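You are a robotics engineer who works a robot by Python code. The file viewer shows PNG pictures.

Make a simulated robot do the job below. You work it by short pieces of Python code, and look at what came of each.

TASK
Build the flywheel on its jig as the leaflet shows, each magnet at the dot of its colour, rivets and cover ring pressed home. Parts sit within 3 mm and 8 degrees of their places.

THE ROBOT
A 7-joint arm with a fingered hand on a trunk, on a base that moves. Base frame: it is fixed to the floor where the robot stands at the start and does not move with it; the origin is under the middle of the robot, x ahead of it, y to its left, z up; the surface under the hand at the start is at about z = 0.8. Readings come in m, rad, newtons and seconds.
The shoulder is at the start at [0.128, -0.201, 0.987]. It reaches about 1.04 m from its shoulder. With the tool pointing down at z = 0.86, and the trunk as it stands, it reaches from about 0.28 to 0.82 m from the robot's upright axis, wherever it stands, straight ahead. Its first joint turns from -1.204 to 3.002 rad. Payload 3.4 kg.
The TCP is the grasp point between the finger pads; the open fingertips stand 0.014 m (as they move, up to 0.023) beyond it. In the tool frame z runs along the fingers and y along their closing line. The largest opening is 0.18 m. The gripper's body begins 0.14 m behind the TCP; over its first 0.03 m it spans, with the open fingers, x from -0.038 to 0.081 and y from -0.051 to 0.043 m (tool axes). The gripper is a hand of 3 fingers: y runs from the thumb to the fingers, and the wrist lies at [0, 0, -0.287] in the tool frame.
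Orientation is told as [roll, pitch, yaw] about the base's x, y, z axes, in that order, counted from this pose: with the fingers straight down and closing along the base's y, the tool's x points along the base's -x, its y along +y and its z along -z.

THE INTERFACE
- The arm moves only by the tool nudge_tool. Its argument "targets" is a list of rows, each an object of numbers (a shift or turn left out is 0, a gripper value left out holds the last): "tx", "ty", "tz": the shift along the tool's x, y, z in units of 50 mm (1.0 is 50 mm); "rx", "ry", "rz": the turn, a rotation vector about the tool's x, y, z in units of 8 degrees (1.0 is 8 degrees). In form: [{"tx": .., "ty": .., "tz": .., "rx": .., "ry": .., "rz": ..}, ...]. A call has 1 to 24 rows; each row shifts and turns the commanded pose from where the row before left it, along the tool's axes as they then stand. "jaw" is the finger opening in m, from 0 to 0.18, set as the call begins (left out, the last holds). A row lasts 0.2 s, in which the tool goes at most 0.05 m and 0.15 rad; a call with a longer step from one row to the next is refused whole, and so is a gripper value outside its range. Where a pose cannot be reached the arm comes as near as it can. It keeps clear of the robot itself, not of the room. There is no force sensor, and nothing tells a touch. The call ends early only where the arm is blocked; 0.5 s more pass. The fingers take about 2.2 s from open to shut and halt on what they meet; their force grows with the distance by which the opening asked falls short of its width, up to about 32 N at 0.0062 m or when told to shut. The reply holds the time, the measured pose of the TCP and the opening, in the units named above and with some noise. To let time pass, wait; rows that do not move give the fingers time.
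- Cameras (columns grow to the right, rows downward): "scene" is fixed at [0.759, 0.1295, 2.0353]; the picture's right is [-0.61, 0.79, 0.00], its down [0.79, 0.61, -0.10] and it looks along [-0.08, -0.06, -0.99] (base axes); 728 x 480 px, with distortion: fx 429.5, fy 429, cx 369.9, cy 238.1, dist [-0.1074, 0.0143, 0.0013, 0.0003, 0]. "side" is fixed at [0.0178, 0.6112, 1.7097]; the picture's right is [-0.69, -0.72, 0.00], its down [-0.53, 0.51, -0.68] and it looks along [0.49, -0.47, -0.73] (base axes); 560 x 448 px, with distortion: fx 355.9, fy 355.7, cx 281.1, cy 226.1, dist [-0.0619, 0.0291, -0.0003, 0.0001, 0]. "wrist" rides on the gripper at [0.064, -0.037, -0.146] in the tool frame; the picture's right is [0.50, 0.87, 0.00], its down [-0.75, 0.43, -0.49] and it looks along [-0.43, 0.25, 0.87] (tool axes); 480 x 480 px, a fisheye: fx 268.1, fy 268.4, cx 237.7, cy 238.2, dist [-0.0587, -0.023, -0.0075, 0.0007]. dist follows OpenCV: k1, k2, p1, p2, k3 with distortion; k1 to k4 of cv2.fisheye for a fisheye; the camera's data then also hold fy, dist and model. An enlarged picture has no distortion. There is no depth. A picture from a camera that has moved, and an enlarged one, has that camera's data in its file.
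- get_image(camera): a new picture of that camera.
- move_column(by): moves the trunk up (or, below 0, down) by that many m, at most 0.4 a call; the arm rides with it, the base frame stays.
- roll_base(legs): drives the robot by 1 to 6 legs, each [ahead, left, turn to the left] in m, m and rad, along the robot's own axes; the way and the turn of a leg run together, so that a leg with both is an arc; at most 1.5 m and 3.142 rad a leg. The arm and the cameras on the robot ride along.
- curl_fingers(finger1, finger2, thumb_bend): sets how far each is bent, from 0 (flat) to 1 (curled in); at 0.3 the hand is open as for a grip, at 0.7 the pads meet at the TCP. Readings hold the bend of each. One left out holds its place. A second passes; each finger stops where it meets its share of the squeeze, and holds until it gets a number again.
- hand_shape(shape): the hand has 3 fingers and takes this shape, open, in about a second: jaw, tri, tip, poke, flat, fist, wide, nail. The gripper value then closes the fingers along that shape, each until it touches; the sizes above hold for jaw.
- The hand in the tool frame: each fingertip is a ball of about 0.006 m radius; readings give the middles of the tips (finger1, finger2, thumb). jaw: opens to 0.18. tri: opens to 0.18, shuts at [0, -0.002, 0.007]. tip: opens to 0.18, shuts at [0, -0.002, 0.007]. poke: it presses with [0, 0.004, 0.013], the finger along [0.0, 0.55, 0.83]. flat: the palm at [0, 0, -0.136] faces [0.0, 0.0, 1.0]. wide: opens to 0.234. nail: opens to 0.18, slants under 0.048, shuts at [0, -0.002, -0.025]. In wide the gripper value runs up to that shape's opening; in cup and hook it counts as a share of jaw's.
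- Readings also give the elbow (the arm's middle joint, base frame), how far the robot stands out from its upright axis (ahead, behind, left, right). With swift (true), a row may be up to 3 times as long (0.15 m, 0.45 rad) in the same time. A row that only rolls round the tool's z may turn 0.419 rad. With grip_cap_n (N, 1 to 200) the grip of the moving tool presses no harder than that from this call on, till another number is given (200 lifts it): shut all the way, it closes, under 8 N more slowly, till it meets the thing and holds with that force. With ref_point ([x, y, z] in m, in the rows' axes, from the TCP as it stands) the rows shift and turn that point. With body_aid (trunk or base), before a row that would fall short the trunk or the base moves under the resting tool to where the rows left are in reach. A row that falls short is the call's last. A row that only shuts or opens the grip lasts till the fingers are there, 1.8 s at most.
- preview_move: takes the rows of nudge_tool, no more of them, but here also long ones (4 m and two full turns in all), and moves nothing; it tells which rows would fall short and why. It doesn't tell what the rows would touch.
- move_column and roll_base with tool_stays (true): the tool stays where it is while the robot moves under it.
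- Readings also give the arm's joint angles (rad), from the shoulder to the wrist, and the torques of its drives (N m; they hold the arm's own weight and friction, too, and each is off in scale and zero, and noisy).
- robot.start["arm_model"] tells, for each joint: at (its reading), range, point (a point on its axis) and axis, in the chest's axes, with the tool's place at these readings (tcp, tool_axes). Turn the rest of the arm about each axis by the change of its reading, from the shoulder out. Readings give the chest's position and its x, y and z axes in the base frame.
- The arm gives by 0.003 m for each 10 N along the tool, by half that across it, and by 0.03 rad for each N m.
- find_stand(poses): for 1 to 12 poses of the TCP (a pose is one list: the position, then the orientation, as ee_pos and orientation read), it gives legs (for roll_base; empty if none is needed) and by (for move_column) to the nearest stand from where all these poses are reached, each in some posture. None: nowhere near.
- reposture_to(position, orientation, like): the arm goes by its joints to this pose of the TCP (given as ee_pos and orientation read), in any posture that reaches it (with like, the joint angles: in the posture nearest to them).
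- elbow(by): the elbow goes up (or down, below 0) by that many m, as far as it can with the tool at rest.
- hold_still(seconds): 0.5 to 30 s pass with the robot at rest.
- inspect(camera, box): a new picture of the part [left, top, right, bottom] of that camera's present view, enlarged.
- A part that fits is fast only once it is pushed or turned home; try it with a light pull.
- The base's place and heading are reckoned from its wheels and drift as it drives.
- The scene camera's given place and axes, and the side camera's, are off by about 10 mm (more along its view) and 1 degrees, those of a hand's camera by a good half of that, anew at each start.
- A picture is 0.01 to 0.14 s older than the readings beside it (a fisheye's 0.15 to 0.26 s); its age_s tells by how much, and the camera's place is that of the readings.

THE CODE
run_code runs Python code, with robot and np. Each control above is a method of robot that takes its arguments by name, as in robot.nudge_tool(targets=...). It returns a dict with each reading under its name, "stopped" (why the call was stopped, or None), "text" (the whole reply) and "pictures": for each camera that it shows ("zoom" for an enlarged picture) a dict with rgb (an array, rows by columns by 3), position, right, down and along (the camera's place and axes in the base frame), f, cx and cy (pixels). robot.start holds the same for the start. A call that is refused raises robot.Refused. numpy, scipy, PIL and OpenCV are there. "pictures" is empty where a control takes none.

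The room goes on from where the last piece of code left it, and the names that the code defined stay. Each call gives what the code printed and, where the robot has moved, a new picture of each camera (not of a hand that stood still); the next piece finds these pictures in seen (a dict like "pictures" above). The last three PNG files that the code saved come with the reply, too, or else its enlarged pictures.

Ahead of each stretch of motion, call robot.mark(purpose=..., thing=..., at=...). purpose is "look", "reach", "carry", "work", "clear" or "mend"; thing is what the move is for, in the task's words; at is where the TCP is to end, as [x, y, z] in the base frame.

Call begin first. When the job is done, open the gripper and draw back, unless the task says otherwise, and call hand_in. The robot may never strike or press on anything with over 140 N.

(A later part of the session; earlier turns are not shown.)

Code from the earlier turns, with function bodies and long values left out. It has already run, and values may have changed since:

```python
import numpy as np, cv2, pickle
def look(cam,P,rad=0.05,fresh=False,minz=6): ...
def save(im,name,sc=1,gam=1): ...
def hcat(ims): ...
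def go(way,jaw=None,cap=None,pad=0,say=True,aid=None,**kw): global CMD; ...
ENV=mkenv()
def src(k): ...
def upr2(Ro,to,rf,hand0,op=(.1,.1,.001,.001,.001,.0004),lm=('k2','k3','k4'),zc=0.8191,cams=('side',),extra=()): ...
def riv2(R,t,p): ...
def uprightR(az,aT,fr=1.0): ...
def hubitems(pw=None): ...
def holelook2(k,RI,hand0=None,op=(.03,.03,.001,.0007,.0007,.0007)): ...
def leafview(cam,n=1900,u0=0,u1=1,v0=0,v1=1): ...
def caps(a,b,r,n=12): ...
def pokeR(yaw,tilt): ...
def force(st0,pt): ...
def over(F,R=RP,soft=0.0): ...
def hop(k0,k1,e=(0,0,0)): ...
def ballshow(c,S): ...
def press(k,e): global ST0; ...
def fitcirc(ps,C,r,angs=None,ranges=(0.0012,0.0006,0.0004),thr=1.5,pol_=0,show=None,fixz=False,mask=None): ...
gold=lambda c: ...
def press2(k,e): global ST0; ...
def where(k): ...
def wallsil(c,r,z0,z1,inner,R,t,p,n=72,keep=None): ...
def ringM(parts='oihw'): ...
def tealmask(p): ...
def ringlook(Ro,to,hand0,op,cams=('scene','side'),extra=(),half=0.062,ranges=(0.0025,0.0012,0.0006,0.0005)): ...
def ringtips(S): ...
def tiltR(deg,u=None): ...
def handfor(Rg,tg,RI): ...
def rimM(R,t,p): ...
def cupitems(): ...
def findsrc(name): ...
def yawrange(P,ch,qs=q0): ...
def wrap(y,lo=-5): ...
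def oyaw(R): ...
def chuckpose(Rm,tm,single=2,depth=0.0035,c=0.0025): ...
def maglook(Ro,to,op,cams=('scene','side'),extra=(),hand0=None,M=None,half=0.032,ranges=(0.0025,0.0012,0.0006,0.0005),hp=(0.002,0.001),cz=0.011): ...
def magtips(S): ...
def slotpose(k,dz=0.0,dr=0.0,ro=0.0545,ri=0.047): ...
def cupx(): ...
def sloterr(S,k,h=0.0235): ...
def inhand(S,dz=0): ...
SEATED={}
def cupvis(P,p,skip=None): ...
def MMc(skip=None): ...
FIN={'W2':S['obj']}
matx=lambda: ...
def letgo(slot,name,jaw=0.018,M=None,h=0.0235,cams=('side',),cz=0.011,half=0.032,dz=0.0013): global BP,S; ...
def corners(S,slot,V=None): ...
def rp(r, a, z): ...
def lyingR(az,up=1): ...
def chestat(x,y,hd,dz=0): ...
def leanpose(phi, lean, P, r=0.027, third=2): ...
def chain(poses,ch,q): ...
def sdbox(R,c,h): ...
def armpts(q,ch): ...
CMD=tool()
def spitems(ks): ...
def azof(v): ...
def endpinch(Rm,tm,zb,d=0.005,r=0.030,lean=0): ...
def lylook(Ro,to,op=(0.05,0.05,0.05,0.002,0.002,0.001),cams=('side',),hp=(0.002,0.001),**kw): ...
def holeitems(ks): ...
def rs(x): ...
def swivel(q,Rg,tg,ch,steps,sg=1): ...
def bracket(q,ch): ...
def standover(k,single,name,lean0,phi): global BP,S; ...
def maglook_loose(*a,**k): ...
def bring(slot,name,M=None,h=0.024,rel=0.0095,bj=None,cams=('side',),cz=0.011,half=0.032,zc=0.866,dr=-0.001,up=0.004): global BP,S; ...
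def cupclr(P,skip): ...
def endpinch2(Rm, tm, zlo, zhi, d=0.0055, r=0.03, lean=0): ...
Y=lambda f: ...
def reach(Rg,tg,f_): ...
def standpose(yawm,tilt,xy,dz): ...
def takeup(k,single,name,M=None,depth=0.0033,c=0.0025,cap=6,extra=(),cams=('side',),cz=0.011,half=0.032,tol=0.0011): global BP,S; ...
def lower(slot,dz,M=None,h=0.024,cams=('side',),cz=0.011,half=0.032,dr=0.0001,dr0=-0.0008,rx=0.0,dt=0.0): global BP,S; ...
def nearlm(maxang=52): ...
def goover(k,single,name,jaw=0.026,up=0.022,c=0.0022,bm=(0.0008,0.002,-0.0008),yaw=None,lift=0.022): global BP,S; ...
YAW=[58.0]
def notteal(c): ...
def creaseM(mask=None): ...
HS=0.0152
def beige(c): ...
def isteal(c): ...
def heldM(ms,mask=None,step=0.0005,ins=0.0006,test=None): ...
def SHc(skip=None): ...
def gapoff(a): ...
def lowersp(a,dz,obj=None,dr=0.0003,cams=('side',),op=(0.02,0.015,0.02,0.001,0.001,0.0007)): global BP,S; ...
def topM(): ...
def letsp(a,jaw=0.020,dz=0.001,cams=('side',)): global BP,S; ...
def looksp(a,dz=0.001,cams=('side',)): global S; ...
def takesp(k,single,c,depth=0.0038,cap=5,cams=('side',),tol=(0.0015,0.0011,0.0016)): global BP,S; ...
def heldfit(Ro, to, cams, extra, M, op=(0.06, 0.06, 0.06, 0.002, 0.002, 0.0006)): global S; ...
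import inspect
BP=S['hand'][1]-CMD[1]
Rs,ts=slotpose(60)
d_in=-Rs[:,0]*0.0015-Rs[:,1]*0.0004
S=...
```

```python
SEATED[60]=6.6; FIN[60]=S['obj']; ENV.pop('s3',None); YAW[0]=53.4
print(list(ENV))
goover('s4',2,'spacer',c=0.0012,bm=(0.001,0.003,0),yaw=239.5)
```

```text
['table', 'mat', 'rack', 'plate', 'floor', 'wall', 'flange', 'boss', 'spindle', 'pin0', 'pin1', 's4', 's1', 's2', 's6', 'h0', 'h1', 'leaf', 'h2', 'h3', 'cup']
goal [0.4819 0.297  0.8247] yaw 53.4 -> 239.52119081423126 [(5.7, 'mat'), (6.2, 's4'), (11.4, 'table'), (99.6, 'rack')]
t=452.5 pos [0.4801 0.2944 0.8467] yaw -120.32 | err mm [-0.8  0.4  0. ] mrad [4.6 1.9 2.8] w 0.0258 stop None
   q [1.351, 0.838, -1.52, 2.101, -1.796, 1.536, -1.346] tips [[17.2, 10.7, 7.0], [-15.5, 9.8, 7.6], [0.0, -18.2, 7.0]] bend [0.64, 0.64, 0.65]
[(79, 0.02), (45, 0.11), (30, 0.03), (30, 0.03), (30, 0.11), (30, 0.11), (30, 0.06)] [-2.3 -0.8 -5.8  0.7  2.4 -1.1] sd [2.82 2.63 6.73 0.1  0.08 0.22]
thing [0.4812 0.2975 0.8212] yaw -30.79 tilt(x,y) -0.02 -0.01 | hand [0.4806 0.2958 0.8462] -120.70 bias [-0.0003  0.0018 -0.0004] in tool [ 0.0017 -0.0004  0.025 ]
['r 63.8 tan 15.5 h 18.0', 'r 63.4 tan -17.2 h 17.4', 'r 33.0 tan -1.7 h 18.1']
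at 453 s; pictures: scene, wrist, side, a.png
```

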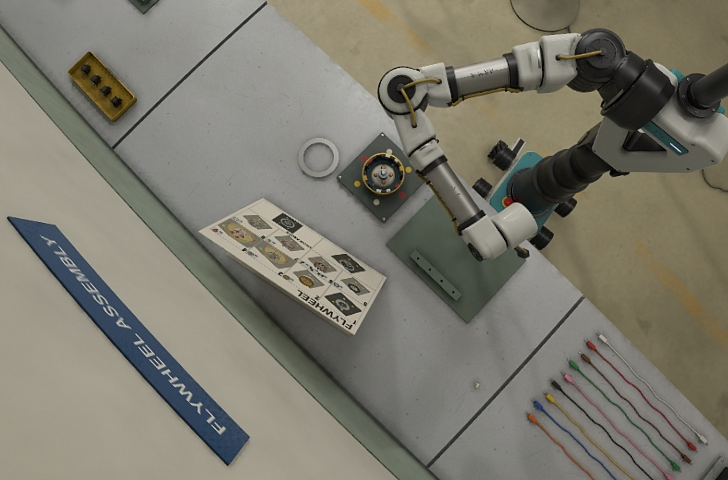

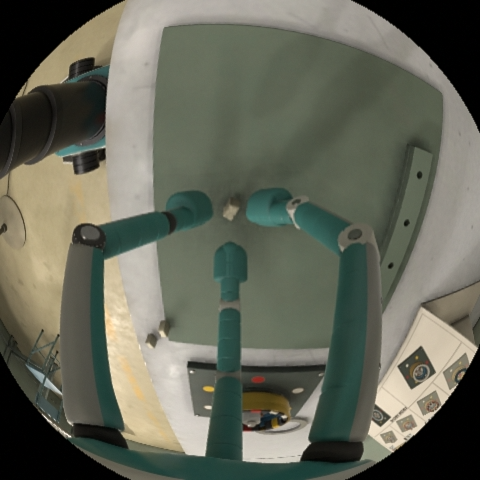

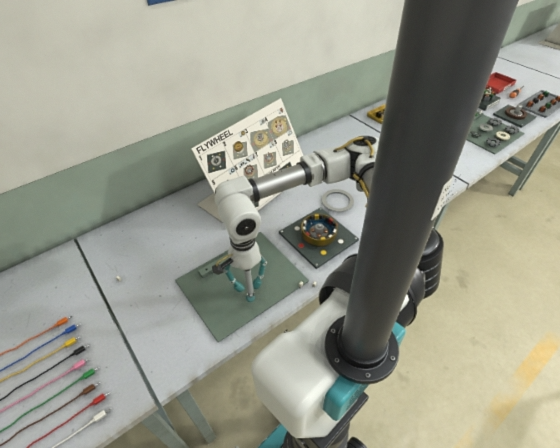

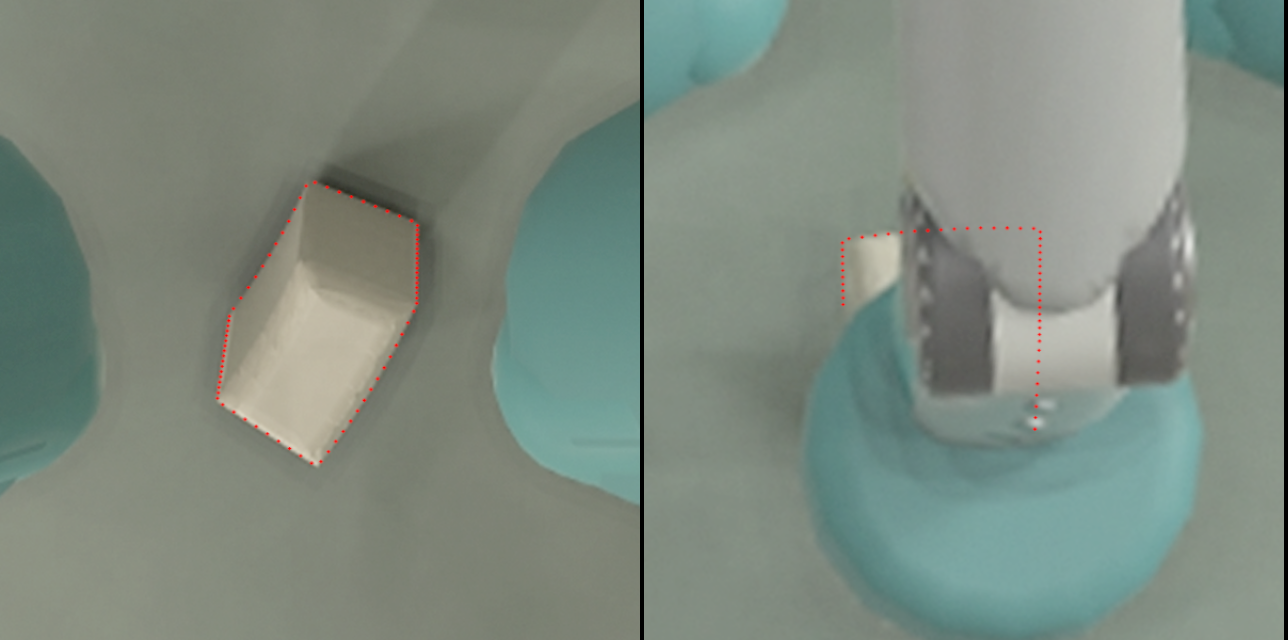

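```python
takesp('s4',2,0.0014,cams=())
```

```text
[(79, 0.02), (30, 0.04), (30, 0.04), (30, 0.06), (30, 0.1), (30, 0.09), (30, 0.08)] [-2.  -1.8 -1.9 -0.1  2.9  0.4] sd [1.96 1.89 4.11 0.12 0.11 0.18]
thing [0.4812 0.2975 0.8212] yaw -30.85 tilt(x,y) -0.01 -0.01 | hand [0.4819 0.2971 0.8253] -120.55 bias [-0.0004  0.002   0.0005] in tool [-0.0001 -0.0008  0.0041]
arrival error (rad,tan,z) [-0.3  0.1  0.9]
t=455.1 pos [0.4821 0.2949 0.8254] yaw -120.38 | err mm [-0.3 -0.2  0.6] mrad [4.8 4.1 7.2] w 0.0083 stop None
   q [1.316, 0.829, -1.538, 2.077, -1.838, 1.504, -1.354] tips [[9.1, 6.1, 7.4], [-8.3, 6.7, 6.5], [-1.0, -9.5, 6.9]] bend [0.68, 0.68, 0.69]
[(49, 0.01), (30, 0.03), (30, 0.04), (30, 0.12), (30, 0.09), (30, 0.08), (30, 0.08)] [-1.9 -2.3 -2.1  0.3  3.1 -1.3] sd [13.06 14.04 13.27  0.15  0.37  0.58]
thing [0.4818 0.2974 0.8213] yaw -35.72 tilt(x,y) 0.29 -0.89 | hand [0.4824 0.2973 0.8236] -120.56 bias [ 0.0001  0.0021 -0.0012] in tool [-0.0002 -0.0006  0.0024]
['r 57.5 tan 9.8 h -5.1', 'r 59.2 tan -7.5 h -4.0', 'r 42.0 tan -1.7 h -4.6']
tilt [ 0.6  0.7 -4.9]
at 455 s; pictures: scene, wrist, side, a.png
```

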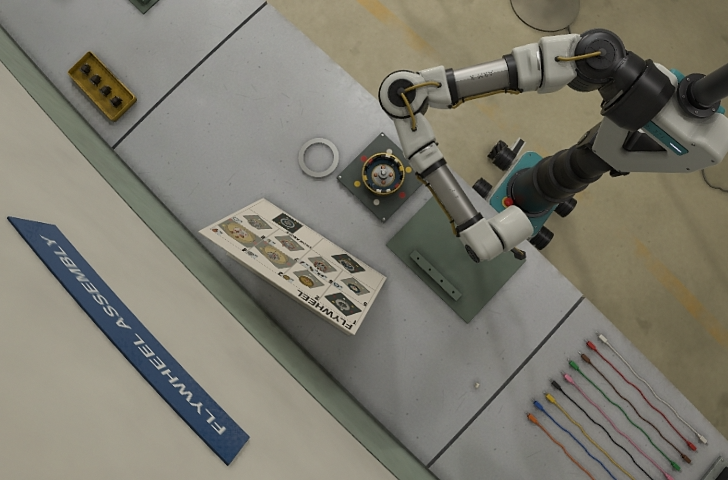

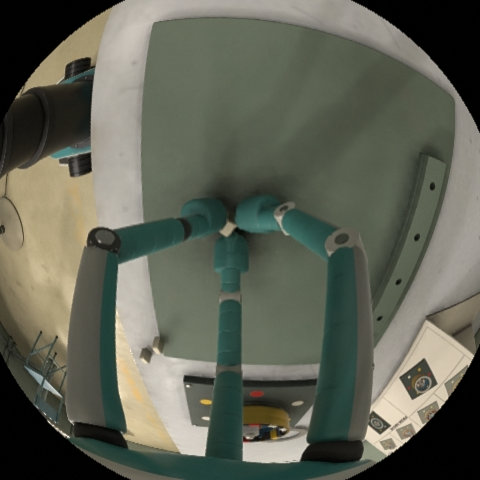

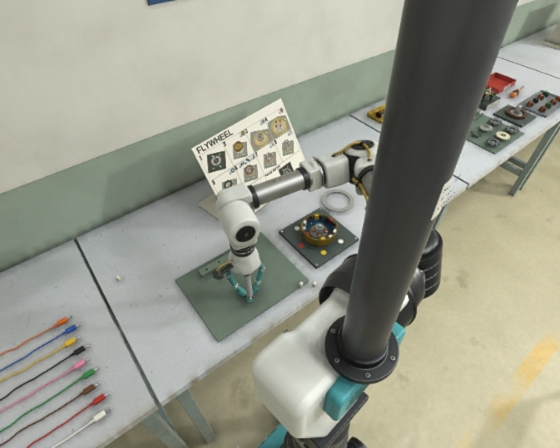

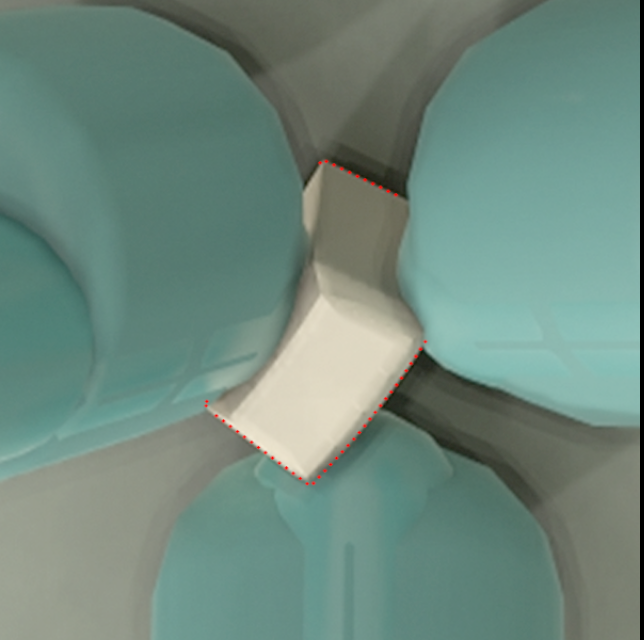

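```python
bring(240,'spacer',M=SHc(),h=HS,cz=0.007,half=0.02,up=0.0055,dr=-0.0005,rel=0.012,bj=(0.0003,0.0020,-0.0005))
```

```text
t=459.0 pos [ 0.4704 -0.0668  0.8742] yaw 149.20 | err mm [ 0.3 -0.2 -1.4] mrad [ 3.5  2.1 -0.2] w 0.009 stop None
   q [1.234, 1.635, -1.377, 1.859, -1.602, 1.4, -0.803] tips [[9.2, 5.4, 7.1], [-9.1, 4.6, 6.6], [-1.0, -9.5, 6.9]] bend [0.68, 0.68, 0.69]
[(48, 0.02), (55, 0.11), (52, 0.09), (30, 0.08), (30, 0.08), (30, 0.07)] [-0.2  0.4 -3.1 -0.4  2.2  0.4] sd [8.68 8.93 9.87 0.1  0.1  0.11]
thing [ 0.4702 -0.0639  0.8726] yaw -129.91 tilt(x,y) 2.28 1.33 | hand [ 0.4696 -0.0652  0.8744] 149.03 bias [-0.0005  0.0014 -0.0012] in tool [-0.0001 -0.0014  0.0018]
['r 56.8 tan 10.2 h -5.4', 'r 58.5 tan -8.0 h -5.1', 'r 42.8 tan -2.2 h -4.8']
slot 240 top (rad,tan,z) [-0.41 -0.28 20.57] bottom [ 0.23 -0.57  5.39] rot (about rad,tan,z) [-0.99 -2.45 -3.96]
at 459 s; pictures: scene, wrist, side, a.png
```

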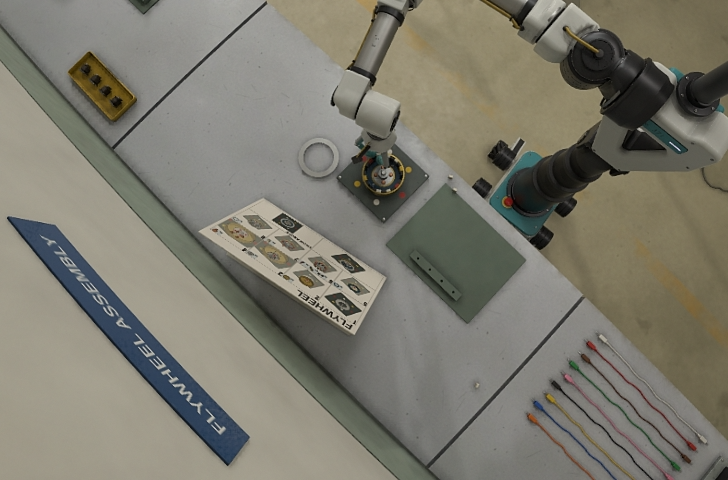

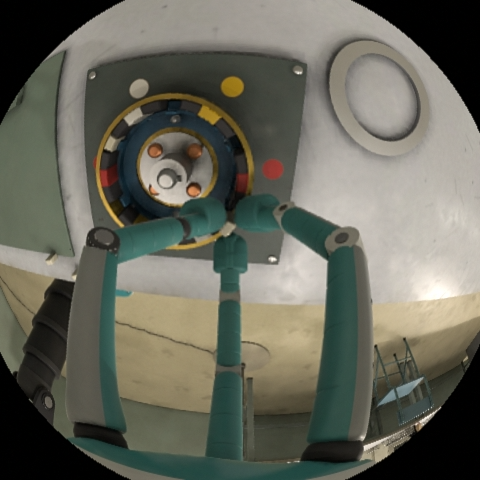

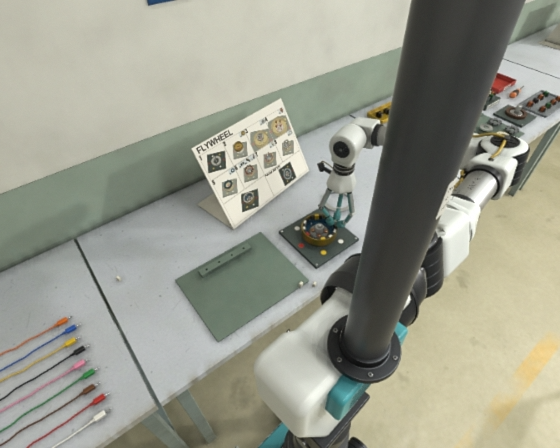

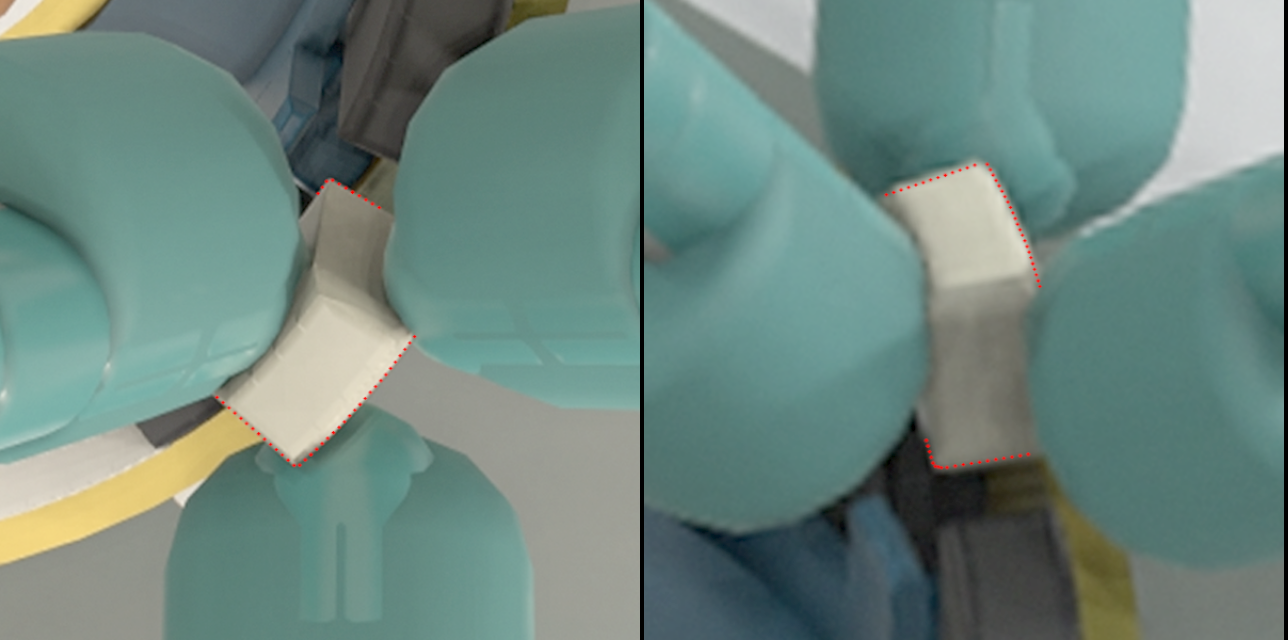

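```python
lowersp(240,dz=0.0127,dr=0.0)
```

```text
t=460.9 pos [ 0.4702 -0.0674  0.8692] yaw 152.87 | err mm [ 0.3 -0.4  1.6] mrad [ 6.8  3.3 -5.3] w 0.0089 stop None
   q [1.216, 1.667, -1.395, 1.868, -1.585, 1.319, -0.892] tips [[9.2, 5.4, 7.1], [-10.5, 5.2, 7.1], [-1.0, -9.5, 6.9]] bend [0.68, 0.68, 0.69]
[(39, 0.02), (34, 0.04), (52, 0.07), (30, 0.08), (30, 0.08), (30, 0.07)] [-0.8  0.2 -2.3 -0.4  1.8 -1.9] sd [11.34 13.39  8.54  0.08  0.08  0.11]
thing [ 0.47   -0.0643  0.8644] yaw -126.53 tilt(x,y) -0.36 0.31 | hand [ 0.4695 -0.0658  0.8662] 152.75 bias [-0.0004  0.0012 -0.0015] in tool [-0.0002 -0.0015  0.0018]
['r 56.8 tan 10.3 h -5.6', 'r 59.5 tan -9.1 h -5.6', 'r 42.8 tan -2.1 h -4.8']
slot 240 top (rad,tan,z) [ 0.07 -0.19 12.45] bottom [ 0.08 -0.07 -2.75] rot (about rad,tan,z) [ 0.47 -0.03 -0.58]
gap -0.00024883723693081635
at 461 s; pictures: scene, wrist, side, a.png
```

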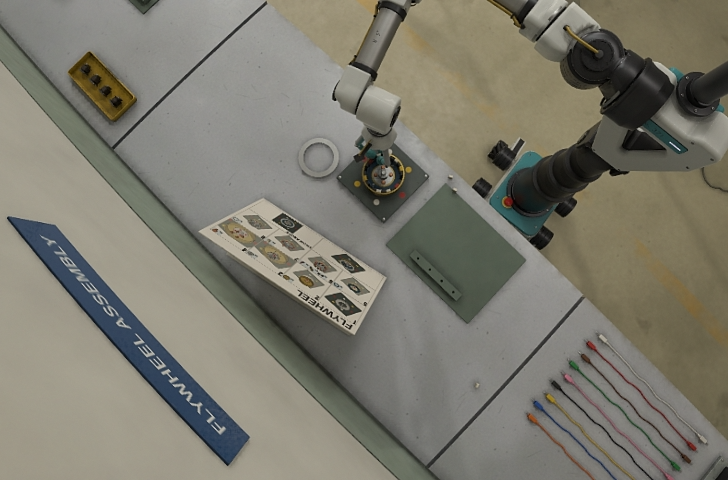

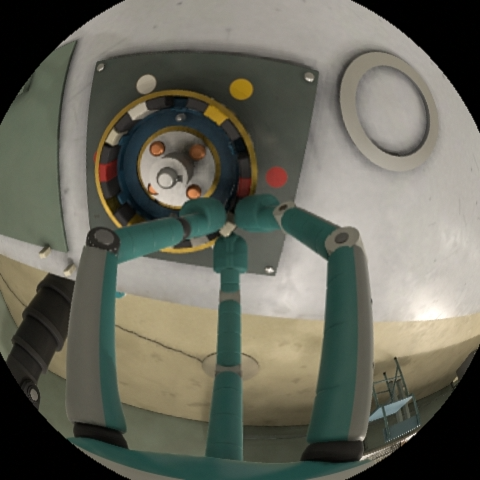

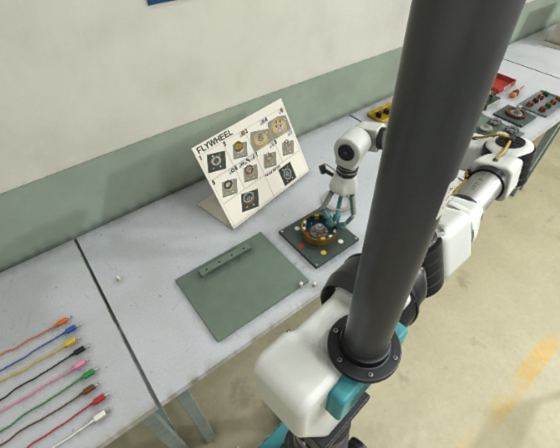

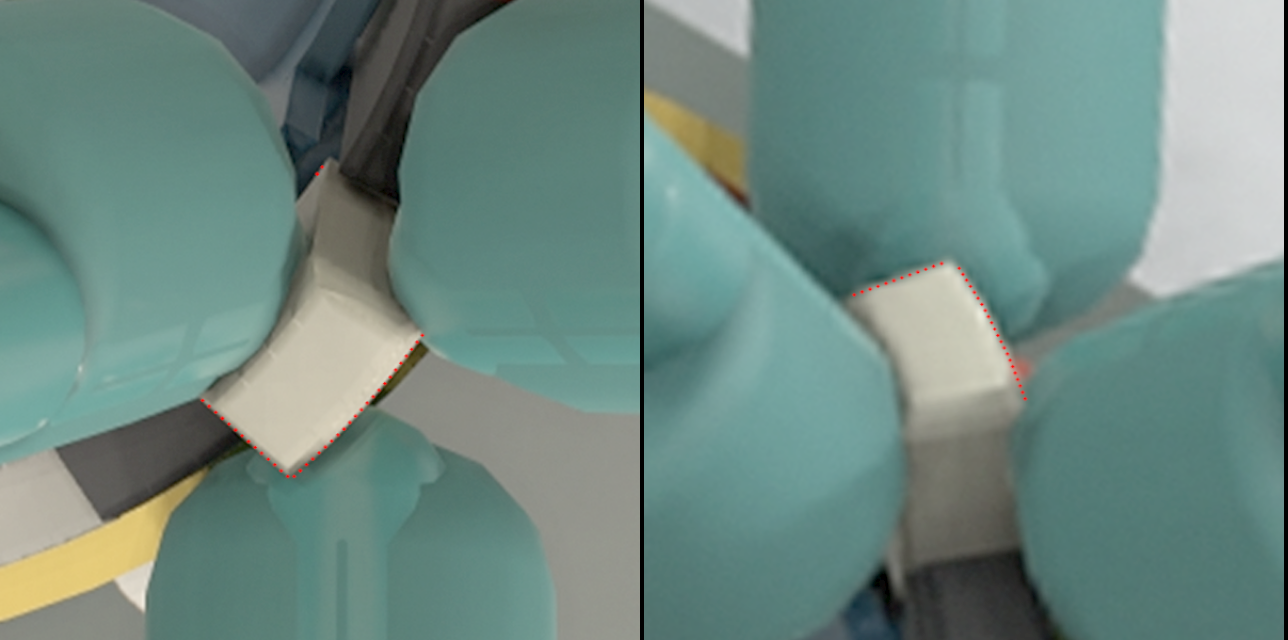

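```python
letsp(240)
```

```text
t=462.5 pos [ 0.4702 -0.0674  0.8692] yaw 152.87 | err mm [ 0.3 -0.4  1.6] mrad [ 6.8  3.3 -5.3] w 0.0184 stop None
   q [1.216, 1.667, -1.395, 1.869, -1.585, 1.319, -0.892] tips [[14.0, 8.4, 7.3], [-14.6, 7.7, 8.1], [0.4, -16.7, 8.8]] bend [0.65, 0.65, 0.66]
[(58, 0.04), (44, 0.06), (57, 0.09), (30, 0.09), (30, 0.08)] [-0.9  0.5 -2.  -0.4  1.8 -2. ] sd [11.14 15.98  7.99  0.09  0.08  0.12]
thing [ 0.4701 -0.0644  0.8528] yaw -128.92 tilt(x,y) -0.22 -0.29 | hand [ 0.4695 -0.0658  0.8662] 152.77 bias [-0.0004  0.0012 -0.0014] in tool [-0.0002 -0.001   0.0134]
['r 59.4 tan 15.8 h 5.9', 'r 63.6 tan -12.4 h 4.9', 'r 35.5 tan -2.6 h 5.0']
slot 240 top (rad,tan,z) [ 0.08 -0.07  0.85] bottom [ -0.01  -0.07 -14.35] rot (about rad,tan,z) [-0.    0.36 -2.98]
at 463 s; pictures: scene, wrist, side, a.png
```

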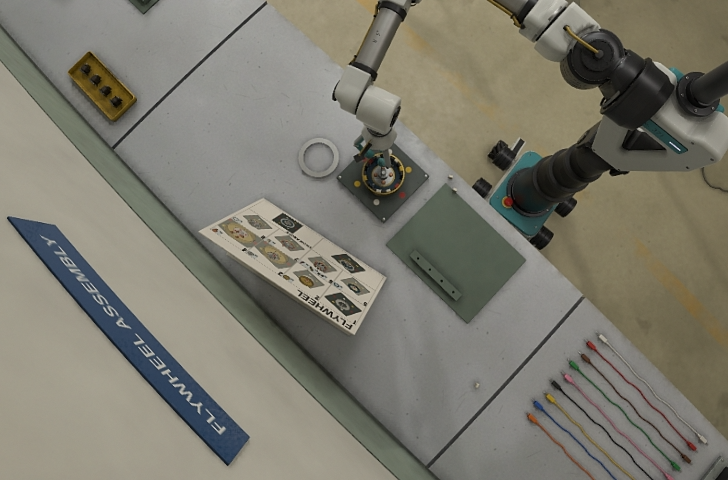

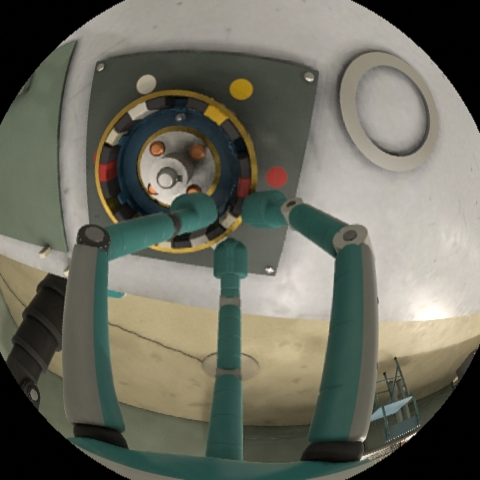

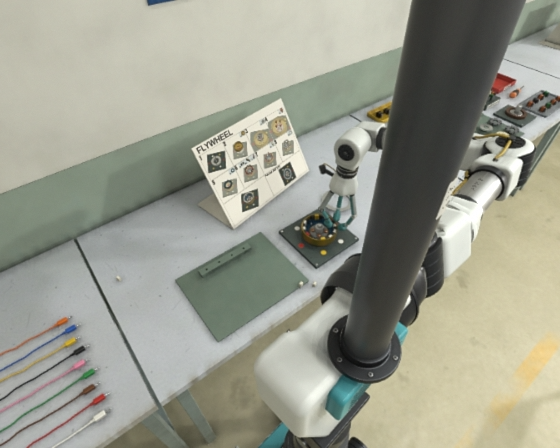

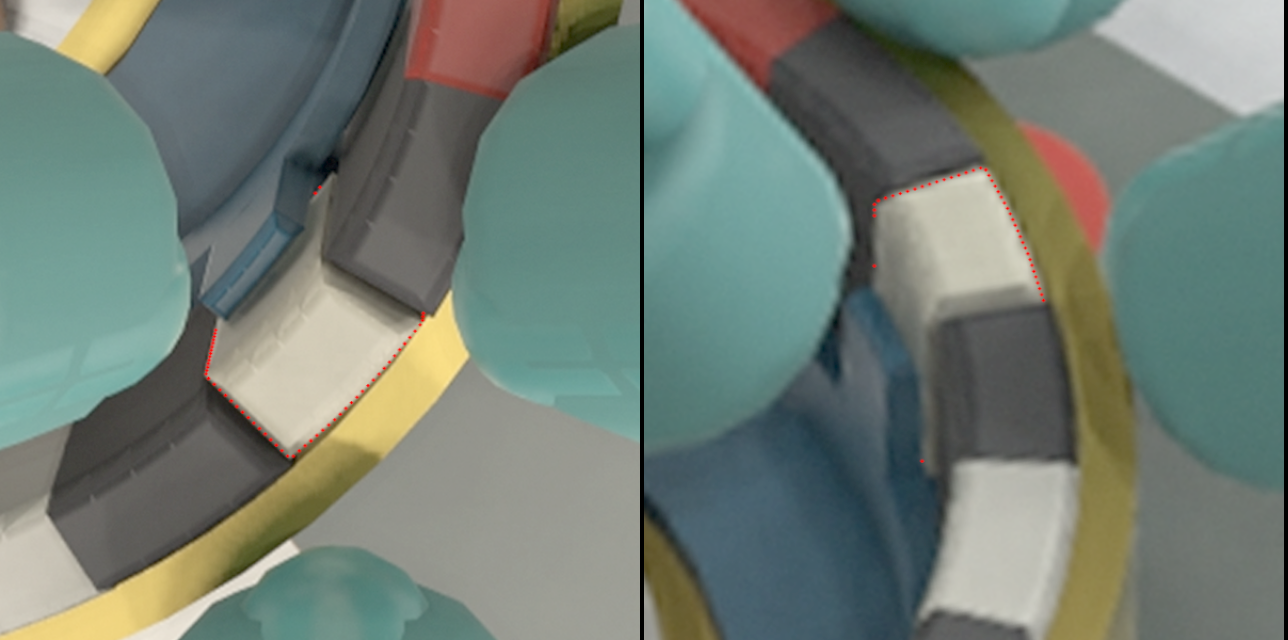

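```python
SEATED[240]=6.6; FIN[240]=S['obj']; ENV.pop('s4',None); YAW[0]=152.8
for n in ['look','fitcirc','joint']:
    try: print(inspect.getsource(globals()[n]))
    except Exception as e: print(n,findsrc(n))
CVH=S['hand']
CV=[look(c,(0.570,-0.2065,0.804),0.075) for c in ('wrist','scene','side')]
save(hcat([cv2.resize(p['rgb'],(640,640)) for p in CV]),'a.png',gam=0.8)
```

```text
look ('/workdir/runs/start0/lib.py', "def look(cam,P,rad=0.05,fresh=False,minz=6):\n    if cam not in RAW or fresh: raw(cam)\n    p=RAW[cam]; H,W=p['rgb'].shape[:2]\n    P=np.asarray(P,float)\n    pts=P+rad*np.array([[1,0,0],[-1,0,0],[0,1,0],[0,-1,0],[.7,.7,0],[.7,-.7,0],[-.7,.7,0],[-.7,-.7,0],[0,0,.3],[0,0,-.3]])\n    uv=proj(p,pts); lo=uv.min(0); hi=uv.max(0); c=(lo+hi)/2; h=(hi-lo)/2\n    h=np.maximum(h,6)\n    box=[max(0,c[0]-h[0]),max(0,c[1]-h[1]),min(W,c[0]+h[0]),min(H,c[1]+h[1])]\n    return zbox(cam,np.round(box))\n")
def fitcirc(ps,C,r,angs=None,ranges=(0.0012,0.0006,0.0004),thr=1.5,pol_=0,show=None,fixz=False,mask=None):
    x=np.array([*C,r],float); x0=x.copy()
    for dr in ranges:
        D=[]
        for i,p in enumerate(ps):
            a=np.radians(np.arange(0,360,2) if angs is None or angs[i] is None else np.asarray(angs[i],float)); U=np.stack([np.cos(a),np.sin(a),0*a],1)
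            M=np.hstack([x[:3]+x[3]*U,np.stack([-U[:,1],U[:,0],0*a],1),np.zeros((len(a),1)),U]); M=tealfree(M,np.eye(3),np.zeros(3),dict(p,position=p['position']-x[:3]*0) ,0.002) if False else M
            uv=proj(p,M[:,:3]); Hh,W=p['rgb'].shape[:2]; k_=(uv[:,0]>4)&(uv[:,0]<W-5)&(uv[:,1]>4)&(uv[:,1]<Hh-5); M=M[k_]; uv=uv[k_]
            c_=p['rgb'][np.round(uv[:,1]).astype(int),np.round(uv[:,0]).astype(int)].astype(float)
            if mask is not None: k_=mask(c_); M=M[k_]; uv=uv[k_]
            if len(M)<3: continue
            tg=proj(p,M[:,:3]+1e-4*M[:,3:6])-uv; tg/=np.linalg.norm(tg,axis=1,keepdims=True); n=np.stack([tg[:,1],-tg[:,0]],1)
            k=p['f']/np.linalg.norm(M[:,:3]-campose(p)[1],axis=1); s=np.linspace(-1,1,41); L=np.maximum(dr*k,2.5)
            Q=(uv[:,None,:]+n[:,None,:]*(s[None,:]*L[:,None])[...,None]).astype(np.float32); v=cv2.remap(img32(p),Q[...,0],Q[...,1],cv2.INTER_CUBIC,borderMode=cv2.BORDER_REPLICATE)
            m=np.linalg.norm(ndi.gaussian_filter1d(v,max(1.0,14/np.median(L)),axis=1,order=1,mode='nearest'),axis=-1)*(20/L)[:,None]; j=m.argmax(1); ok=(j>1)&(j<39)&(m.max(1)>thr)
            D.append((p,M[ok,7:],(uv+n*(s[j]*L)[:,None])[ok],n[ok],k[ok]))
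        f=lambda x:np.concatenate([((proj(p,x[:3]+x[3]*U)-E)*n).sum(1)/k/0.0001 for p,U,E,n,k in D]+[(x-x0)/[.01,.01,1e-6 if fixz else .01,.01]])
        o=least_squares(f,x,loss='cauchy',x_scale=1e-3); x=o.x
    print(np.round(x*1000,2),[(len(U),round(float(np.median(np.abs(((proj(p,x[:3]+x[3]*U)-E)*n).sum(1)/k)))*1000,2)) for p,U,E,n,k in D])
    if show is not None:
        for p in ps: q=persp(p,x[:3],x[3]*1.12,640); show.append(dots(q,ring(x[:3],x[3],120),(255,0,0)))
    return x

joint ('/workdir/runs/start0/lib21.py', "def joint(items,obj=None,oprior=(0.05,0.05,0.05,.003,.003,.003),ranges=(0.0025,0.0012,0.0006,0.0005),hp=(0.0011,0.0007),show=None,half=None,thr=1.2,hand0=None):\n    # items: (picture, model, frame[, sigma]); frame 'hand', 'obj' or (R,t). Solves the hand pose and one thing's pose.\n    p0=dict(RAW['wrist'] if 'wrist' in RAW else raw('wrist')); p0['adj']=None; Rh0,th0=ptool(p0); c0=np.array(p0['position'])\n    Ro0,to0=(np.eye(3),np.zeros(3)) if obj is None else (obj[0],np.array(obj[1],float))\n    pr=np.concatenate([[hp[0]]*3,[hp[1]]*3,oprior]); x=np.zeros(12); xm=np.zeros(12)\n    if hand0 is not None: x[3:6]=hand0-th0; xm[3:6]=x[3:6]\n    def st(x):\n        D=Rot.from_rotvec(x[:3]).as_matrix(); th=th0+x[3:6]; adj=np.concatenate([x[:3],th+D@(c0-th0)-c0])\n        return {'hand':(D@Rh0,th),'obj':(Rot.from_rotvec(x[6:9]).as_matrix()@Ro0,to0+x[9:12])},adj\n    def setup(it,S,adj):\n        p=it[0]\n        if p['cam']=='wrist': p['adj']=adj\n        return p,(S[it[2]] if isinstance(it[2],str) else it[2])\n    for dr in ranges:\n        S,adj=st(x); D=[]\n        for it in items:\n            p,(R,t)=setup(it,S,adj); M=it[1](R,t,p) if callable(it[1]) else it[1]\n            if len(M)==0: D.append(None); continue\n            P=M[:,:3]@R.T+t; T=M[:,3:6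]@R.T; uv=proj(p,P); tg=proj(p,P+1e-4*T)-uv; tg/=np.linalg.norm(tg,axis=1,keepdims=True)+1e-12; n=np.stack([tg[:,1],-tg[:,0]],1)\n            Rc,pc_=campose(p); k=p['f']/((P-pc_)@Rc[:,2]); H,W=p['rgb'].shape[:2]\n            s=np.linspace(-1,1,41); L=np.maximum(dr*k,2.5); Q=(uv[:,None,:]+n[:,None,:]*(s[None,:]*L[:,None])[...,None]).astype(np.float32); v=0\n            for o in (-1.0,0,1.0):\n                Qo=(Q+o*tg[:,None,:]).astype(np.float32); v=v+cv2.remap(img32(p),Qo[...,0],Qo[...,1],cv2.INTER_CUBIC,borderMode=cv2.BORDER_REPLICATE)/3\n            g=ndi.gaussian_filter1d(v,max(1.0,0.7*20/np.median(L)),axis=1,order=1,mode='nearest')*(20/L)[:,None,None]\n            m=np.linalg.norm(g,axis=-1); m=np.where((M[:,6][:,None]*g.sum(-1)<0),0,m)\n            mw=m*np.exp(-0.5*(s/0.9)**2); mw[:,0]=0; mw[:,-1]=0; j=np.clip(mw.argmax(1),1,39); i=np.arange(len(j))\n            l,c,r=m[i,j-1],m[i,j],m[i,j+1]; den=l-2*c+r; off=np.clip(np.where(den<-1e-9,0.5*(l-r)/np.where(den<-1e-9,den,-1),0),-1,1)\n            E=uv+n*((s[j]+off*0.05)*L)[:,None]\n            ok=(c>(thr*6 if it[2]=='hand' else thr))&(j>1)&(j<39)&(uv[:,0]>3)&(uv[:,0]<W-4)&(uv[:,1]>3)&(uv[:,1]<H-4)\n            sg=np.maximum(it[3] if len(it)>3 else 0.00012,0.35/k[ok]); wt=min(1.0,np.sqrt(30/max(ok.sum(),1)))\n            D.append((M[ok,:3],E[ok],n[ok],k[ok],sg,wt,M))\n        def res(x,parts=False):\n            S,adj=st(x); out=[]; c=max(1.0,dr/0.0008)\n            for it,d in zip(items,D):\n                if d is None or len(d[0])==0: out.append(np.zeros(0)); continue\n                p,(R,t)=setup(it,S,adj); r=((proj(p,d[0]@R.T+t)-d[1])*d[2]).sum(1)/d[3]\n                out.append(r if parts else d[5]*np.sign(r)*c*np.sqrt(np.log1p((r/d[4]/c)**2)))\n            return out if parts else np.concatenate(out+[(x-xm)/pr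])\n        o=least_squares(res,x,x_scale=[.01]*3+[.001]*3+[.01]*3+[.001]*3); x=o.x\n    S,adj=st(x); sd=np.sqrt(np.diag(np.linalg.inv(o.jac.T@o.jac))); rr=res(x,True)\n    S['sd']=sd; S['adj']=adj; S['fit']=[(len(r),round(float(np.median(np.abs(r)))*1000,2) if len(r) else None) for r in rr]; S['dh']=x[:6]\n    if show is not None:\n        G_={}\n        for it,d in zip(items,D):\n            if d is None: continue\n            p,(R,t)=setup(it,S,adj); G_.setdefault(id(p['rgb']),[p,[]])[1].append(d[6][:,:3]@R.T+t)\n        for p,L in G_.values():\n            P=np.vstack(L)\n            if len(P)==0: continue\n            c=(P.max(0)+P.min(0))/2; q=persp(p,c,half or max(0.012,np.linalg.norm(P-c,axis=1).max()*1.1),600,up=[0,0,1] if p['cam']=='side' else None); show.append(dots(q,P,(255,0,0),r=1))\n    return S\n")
at 463 s; pictures: a.png
```

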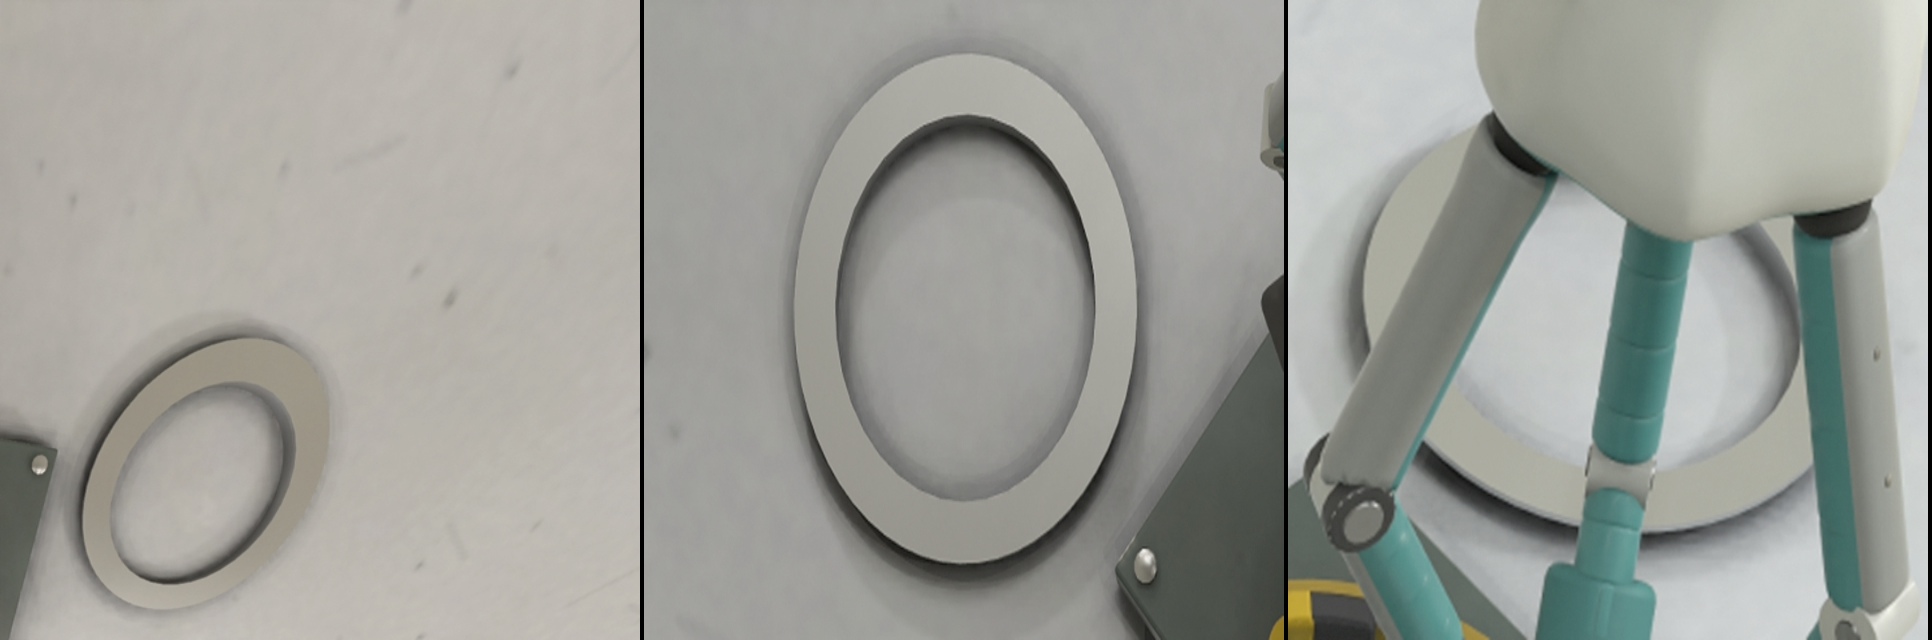

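```python
goover('s2',2,'spacer',c=0.0014,bm=(-0.0003,0.002,-0.0005),yaw=279)
```

```text
goal [0.4049 0.1622 0.8244] yaw 152.8 -> 278.70290310529583 [(5.5, 'mat'), (6.4, 's2'), (11.2, 'table'), (17.0, 's1')]
t=467.0 pos [0.405  0.159  0.8486] yaw -81.42 | err mm [-0.2 -1.2  1.7] mrad [ 3.7  2.6 -2.1] w 0.0238 stop None
   q [1.232, 1.325, -1.466, 2.328, -1.822, 1.445, -2.276] tips [[16.4, 10.0, 8.1], [-17.4, 9.8, 8.0], [0.1, -18.9, 8.3]] bend [0.64, 0.64, 0.65]
[(79, 0.02), (79, 0.05), (30, 0.04), (30, 0.05), (30, 0.04), (21, 0.06), (30, 0.1), (30, 0.12), (30, 0.12)] [-1.5 -1.9 -1.   0.3  1.8 -1.7] sd [2.85 2.63 6.81 0.09 0.11 0.24]
thing [0.404  0.1616 0.8209] yaw 8.20 tilt(x,y) 0.02 -0.04 | hand [0.4051 0.1603 0.8461] -81.45 bias [-0.0001  0.0002 -0.0008] in tool [ 0.0013 -0.0009  0.0252]
['r 63.4 tan 15.1 h 17.1', 'r 64.4 tan -18.7 h 17.1', 'r 32.8 tan -1.4 h 16.9']
at 467 s; pictures: scene, wrist, side, a.png
```

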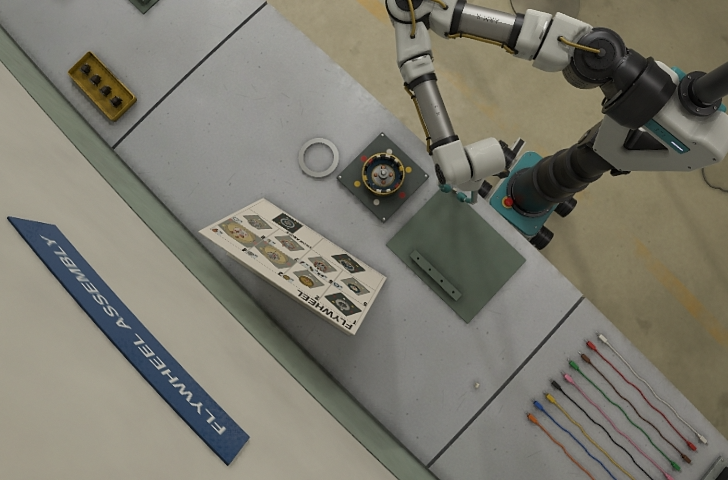

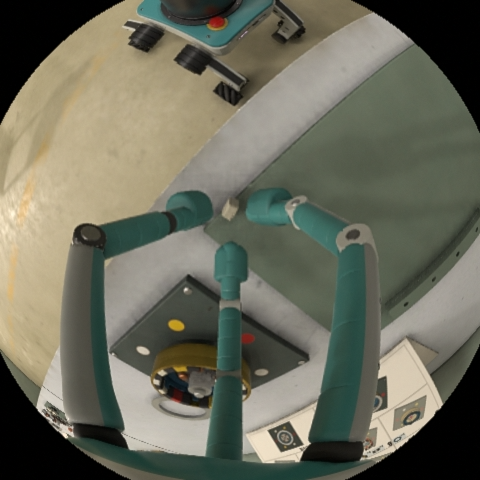

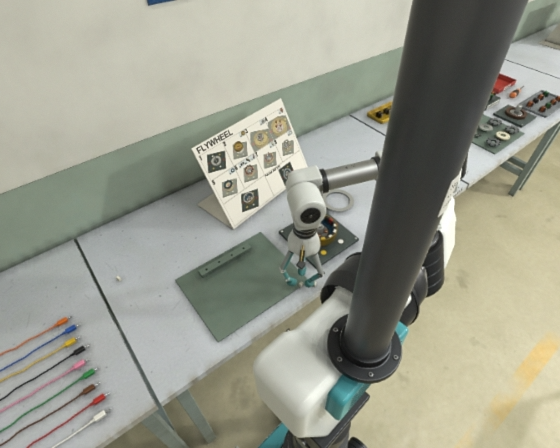

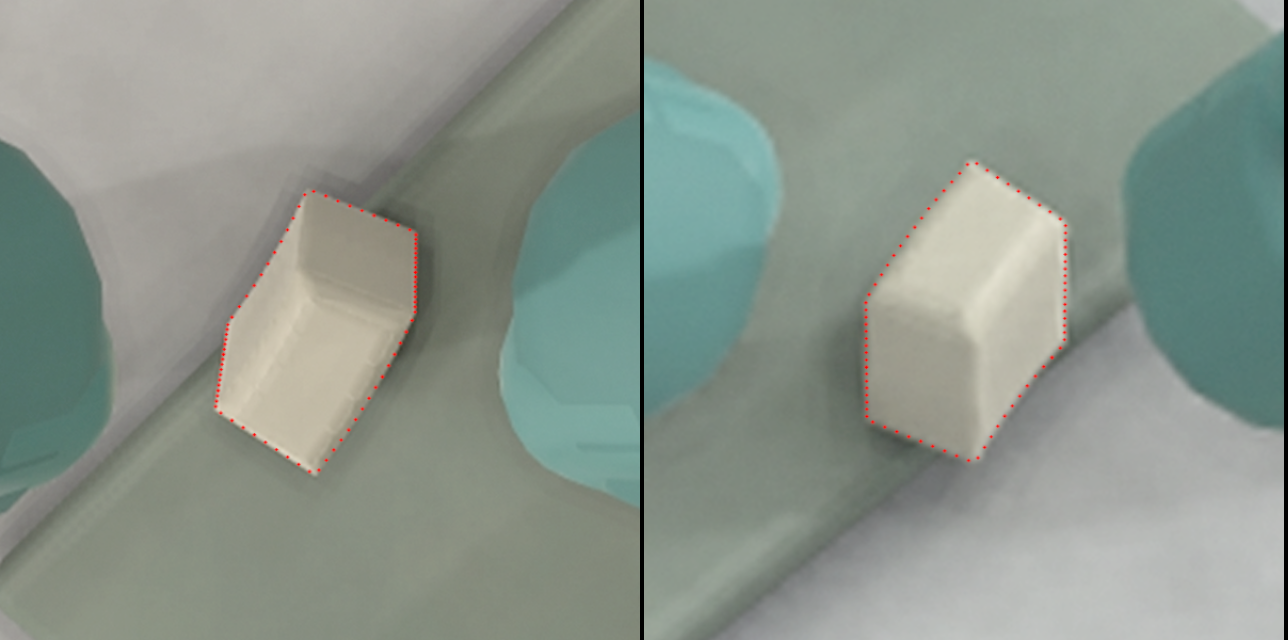

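```python
S['hand']=(S['hand'][0],S['hand'][1]+[0,0.0006,0])
takesp('s2',2,0.0014)
```

```text
[(79, 0.03), (79, 0.04), (30, 0.06), (30, 0.03), (22, 0.04), (30, 0.11), (30, 0.11)] [-0.9 -2.7 -0.6  0.5  1.9 -1.2] sd [1.95 1.88 4.05 0.08 0.1  0.17]
thing [0.4039 0.1616 0.821 ] yaw 8.19 tilt(x,y) -0.00 -0.02 | hand [0.4048 0.1625 0.8242] -81.91 bias [-0.0004  0.0015 -0.0007] in tool [-0.0008 -0.001   0.0032]
arrival error (rad,tan,z) [-0.1  0.7  0. ]
t=469.5 pos [0.4045 0.161  0.826 ] yaw -81.88 | err mm [-0.7  0.   1.1] mrad [ 5.5  3.8 -1.3] w 0.006 stop None
   q [1.192, 1.311, -1.487, 2.309, -1.869, 1.408, -2.264] tips [[8.3, 4.6, 6.6], [-6.4, 4.7, 7.0], [0.2, -10.1, 6.8]] bend [0.69, 0.7, 0.68]
[(47, 0.02), (44, 0.03), (30, 0.06), (30, 0.03), (21, 0.05), (30, 0.1), (30, 0.12)] [-0.5 -1.9 -1.2  0.7  2.  -1.3] sd [10.07  8.41 11.86  0.17  0.25  0.42]
thing [0.4029 0.1609 0.8214] yaw -11.58 tilt(x,y) -2.84 0.48 | hand [0.4053 0.1622 0.8243] -81.95 bias [ 0.0001  0.0013 -0.0006] in tool [-0.001  -0.0025  0.0028]
['r 55.2 tan 11.2 h -3.9', 'r 59.2 tan -2.6 h -4.6', 'r 43.0 tan -1.4 h -3.6']
tilt [ -0.4  -2.9 -19.8]
at 470 s; pictures: scene, wrist, side, a.png
```

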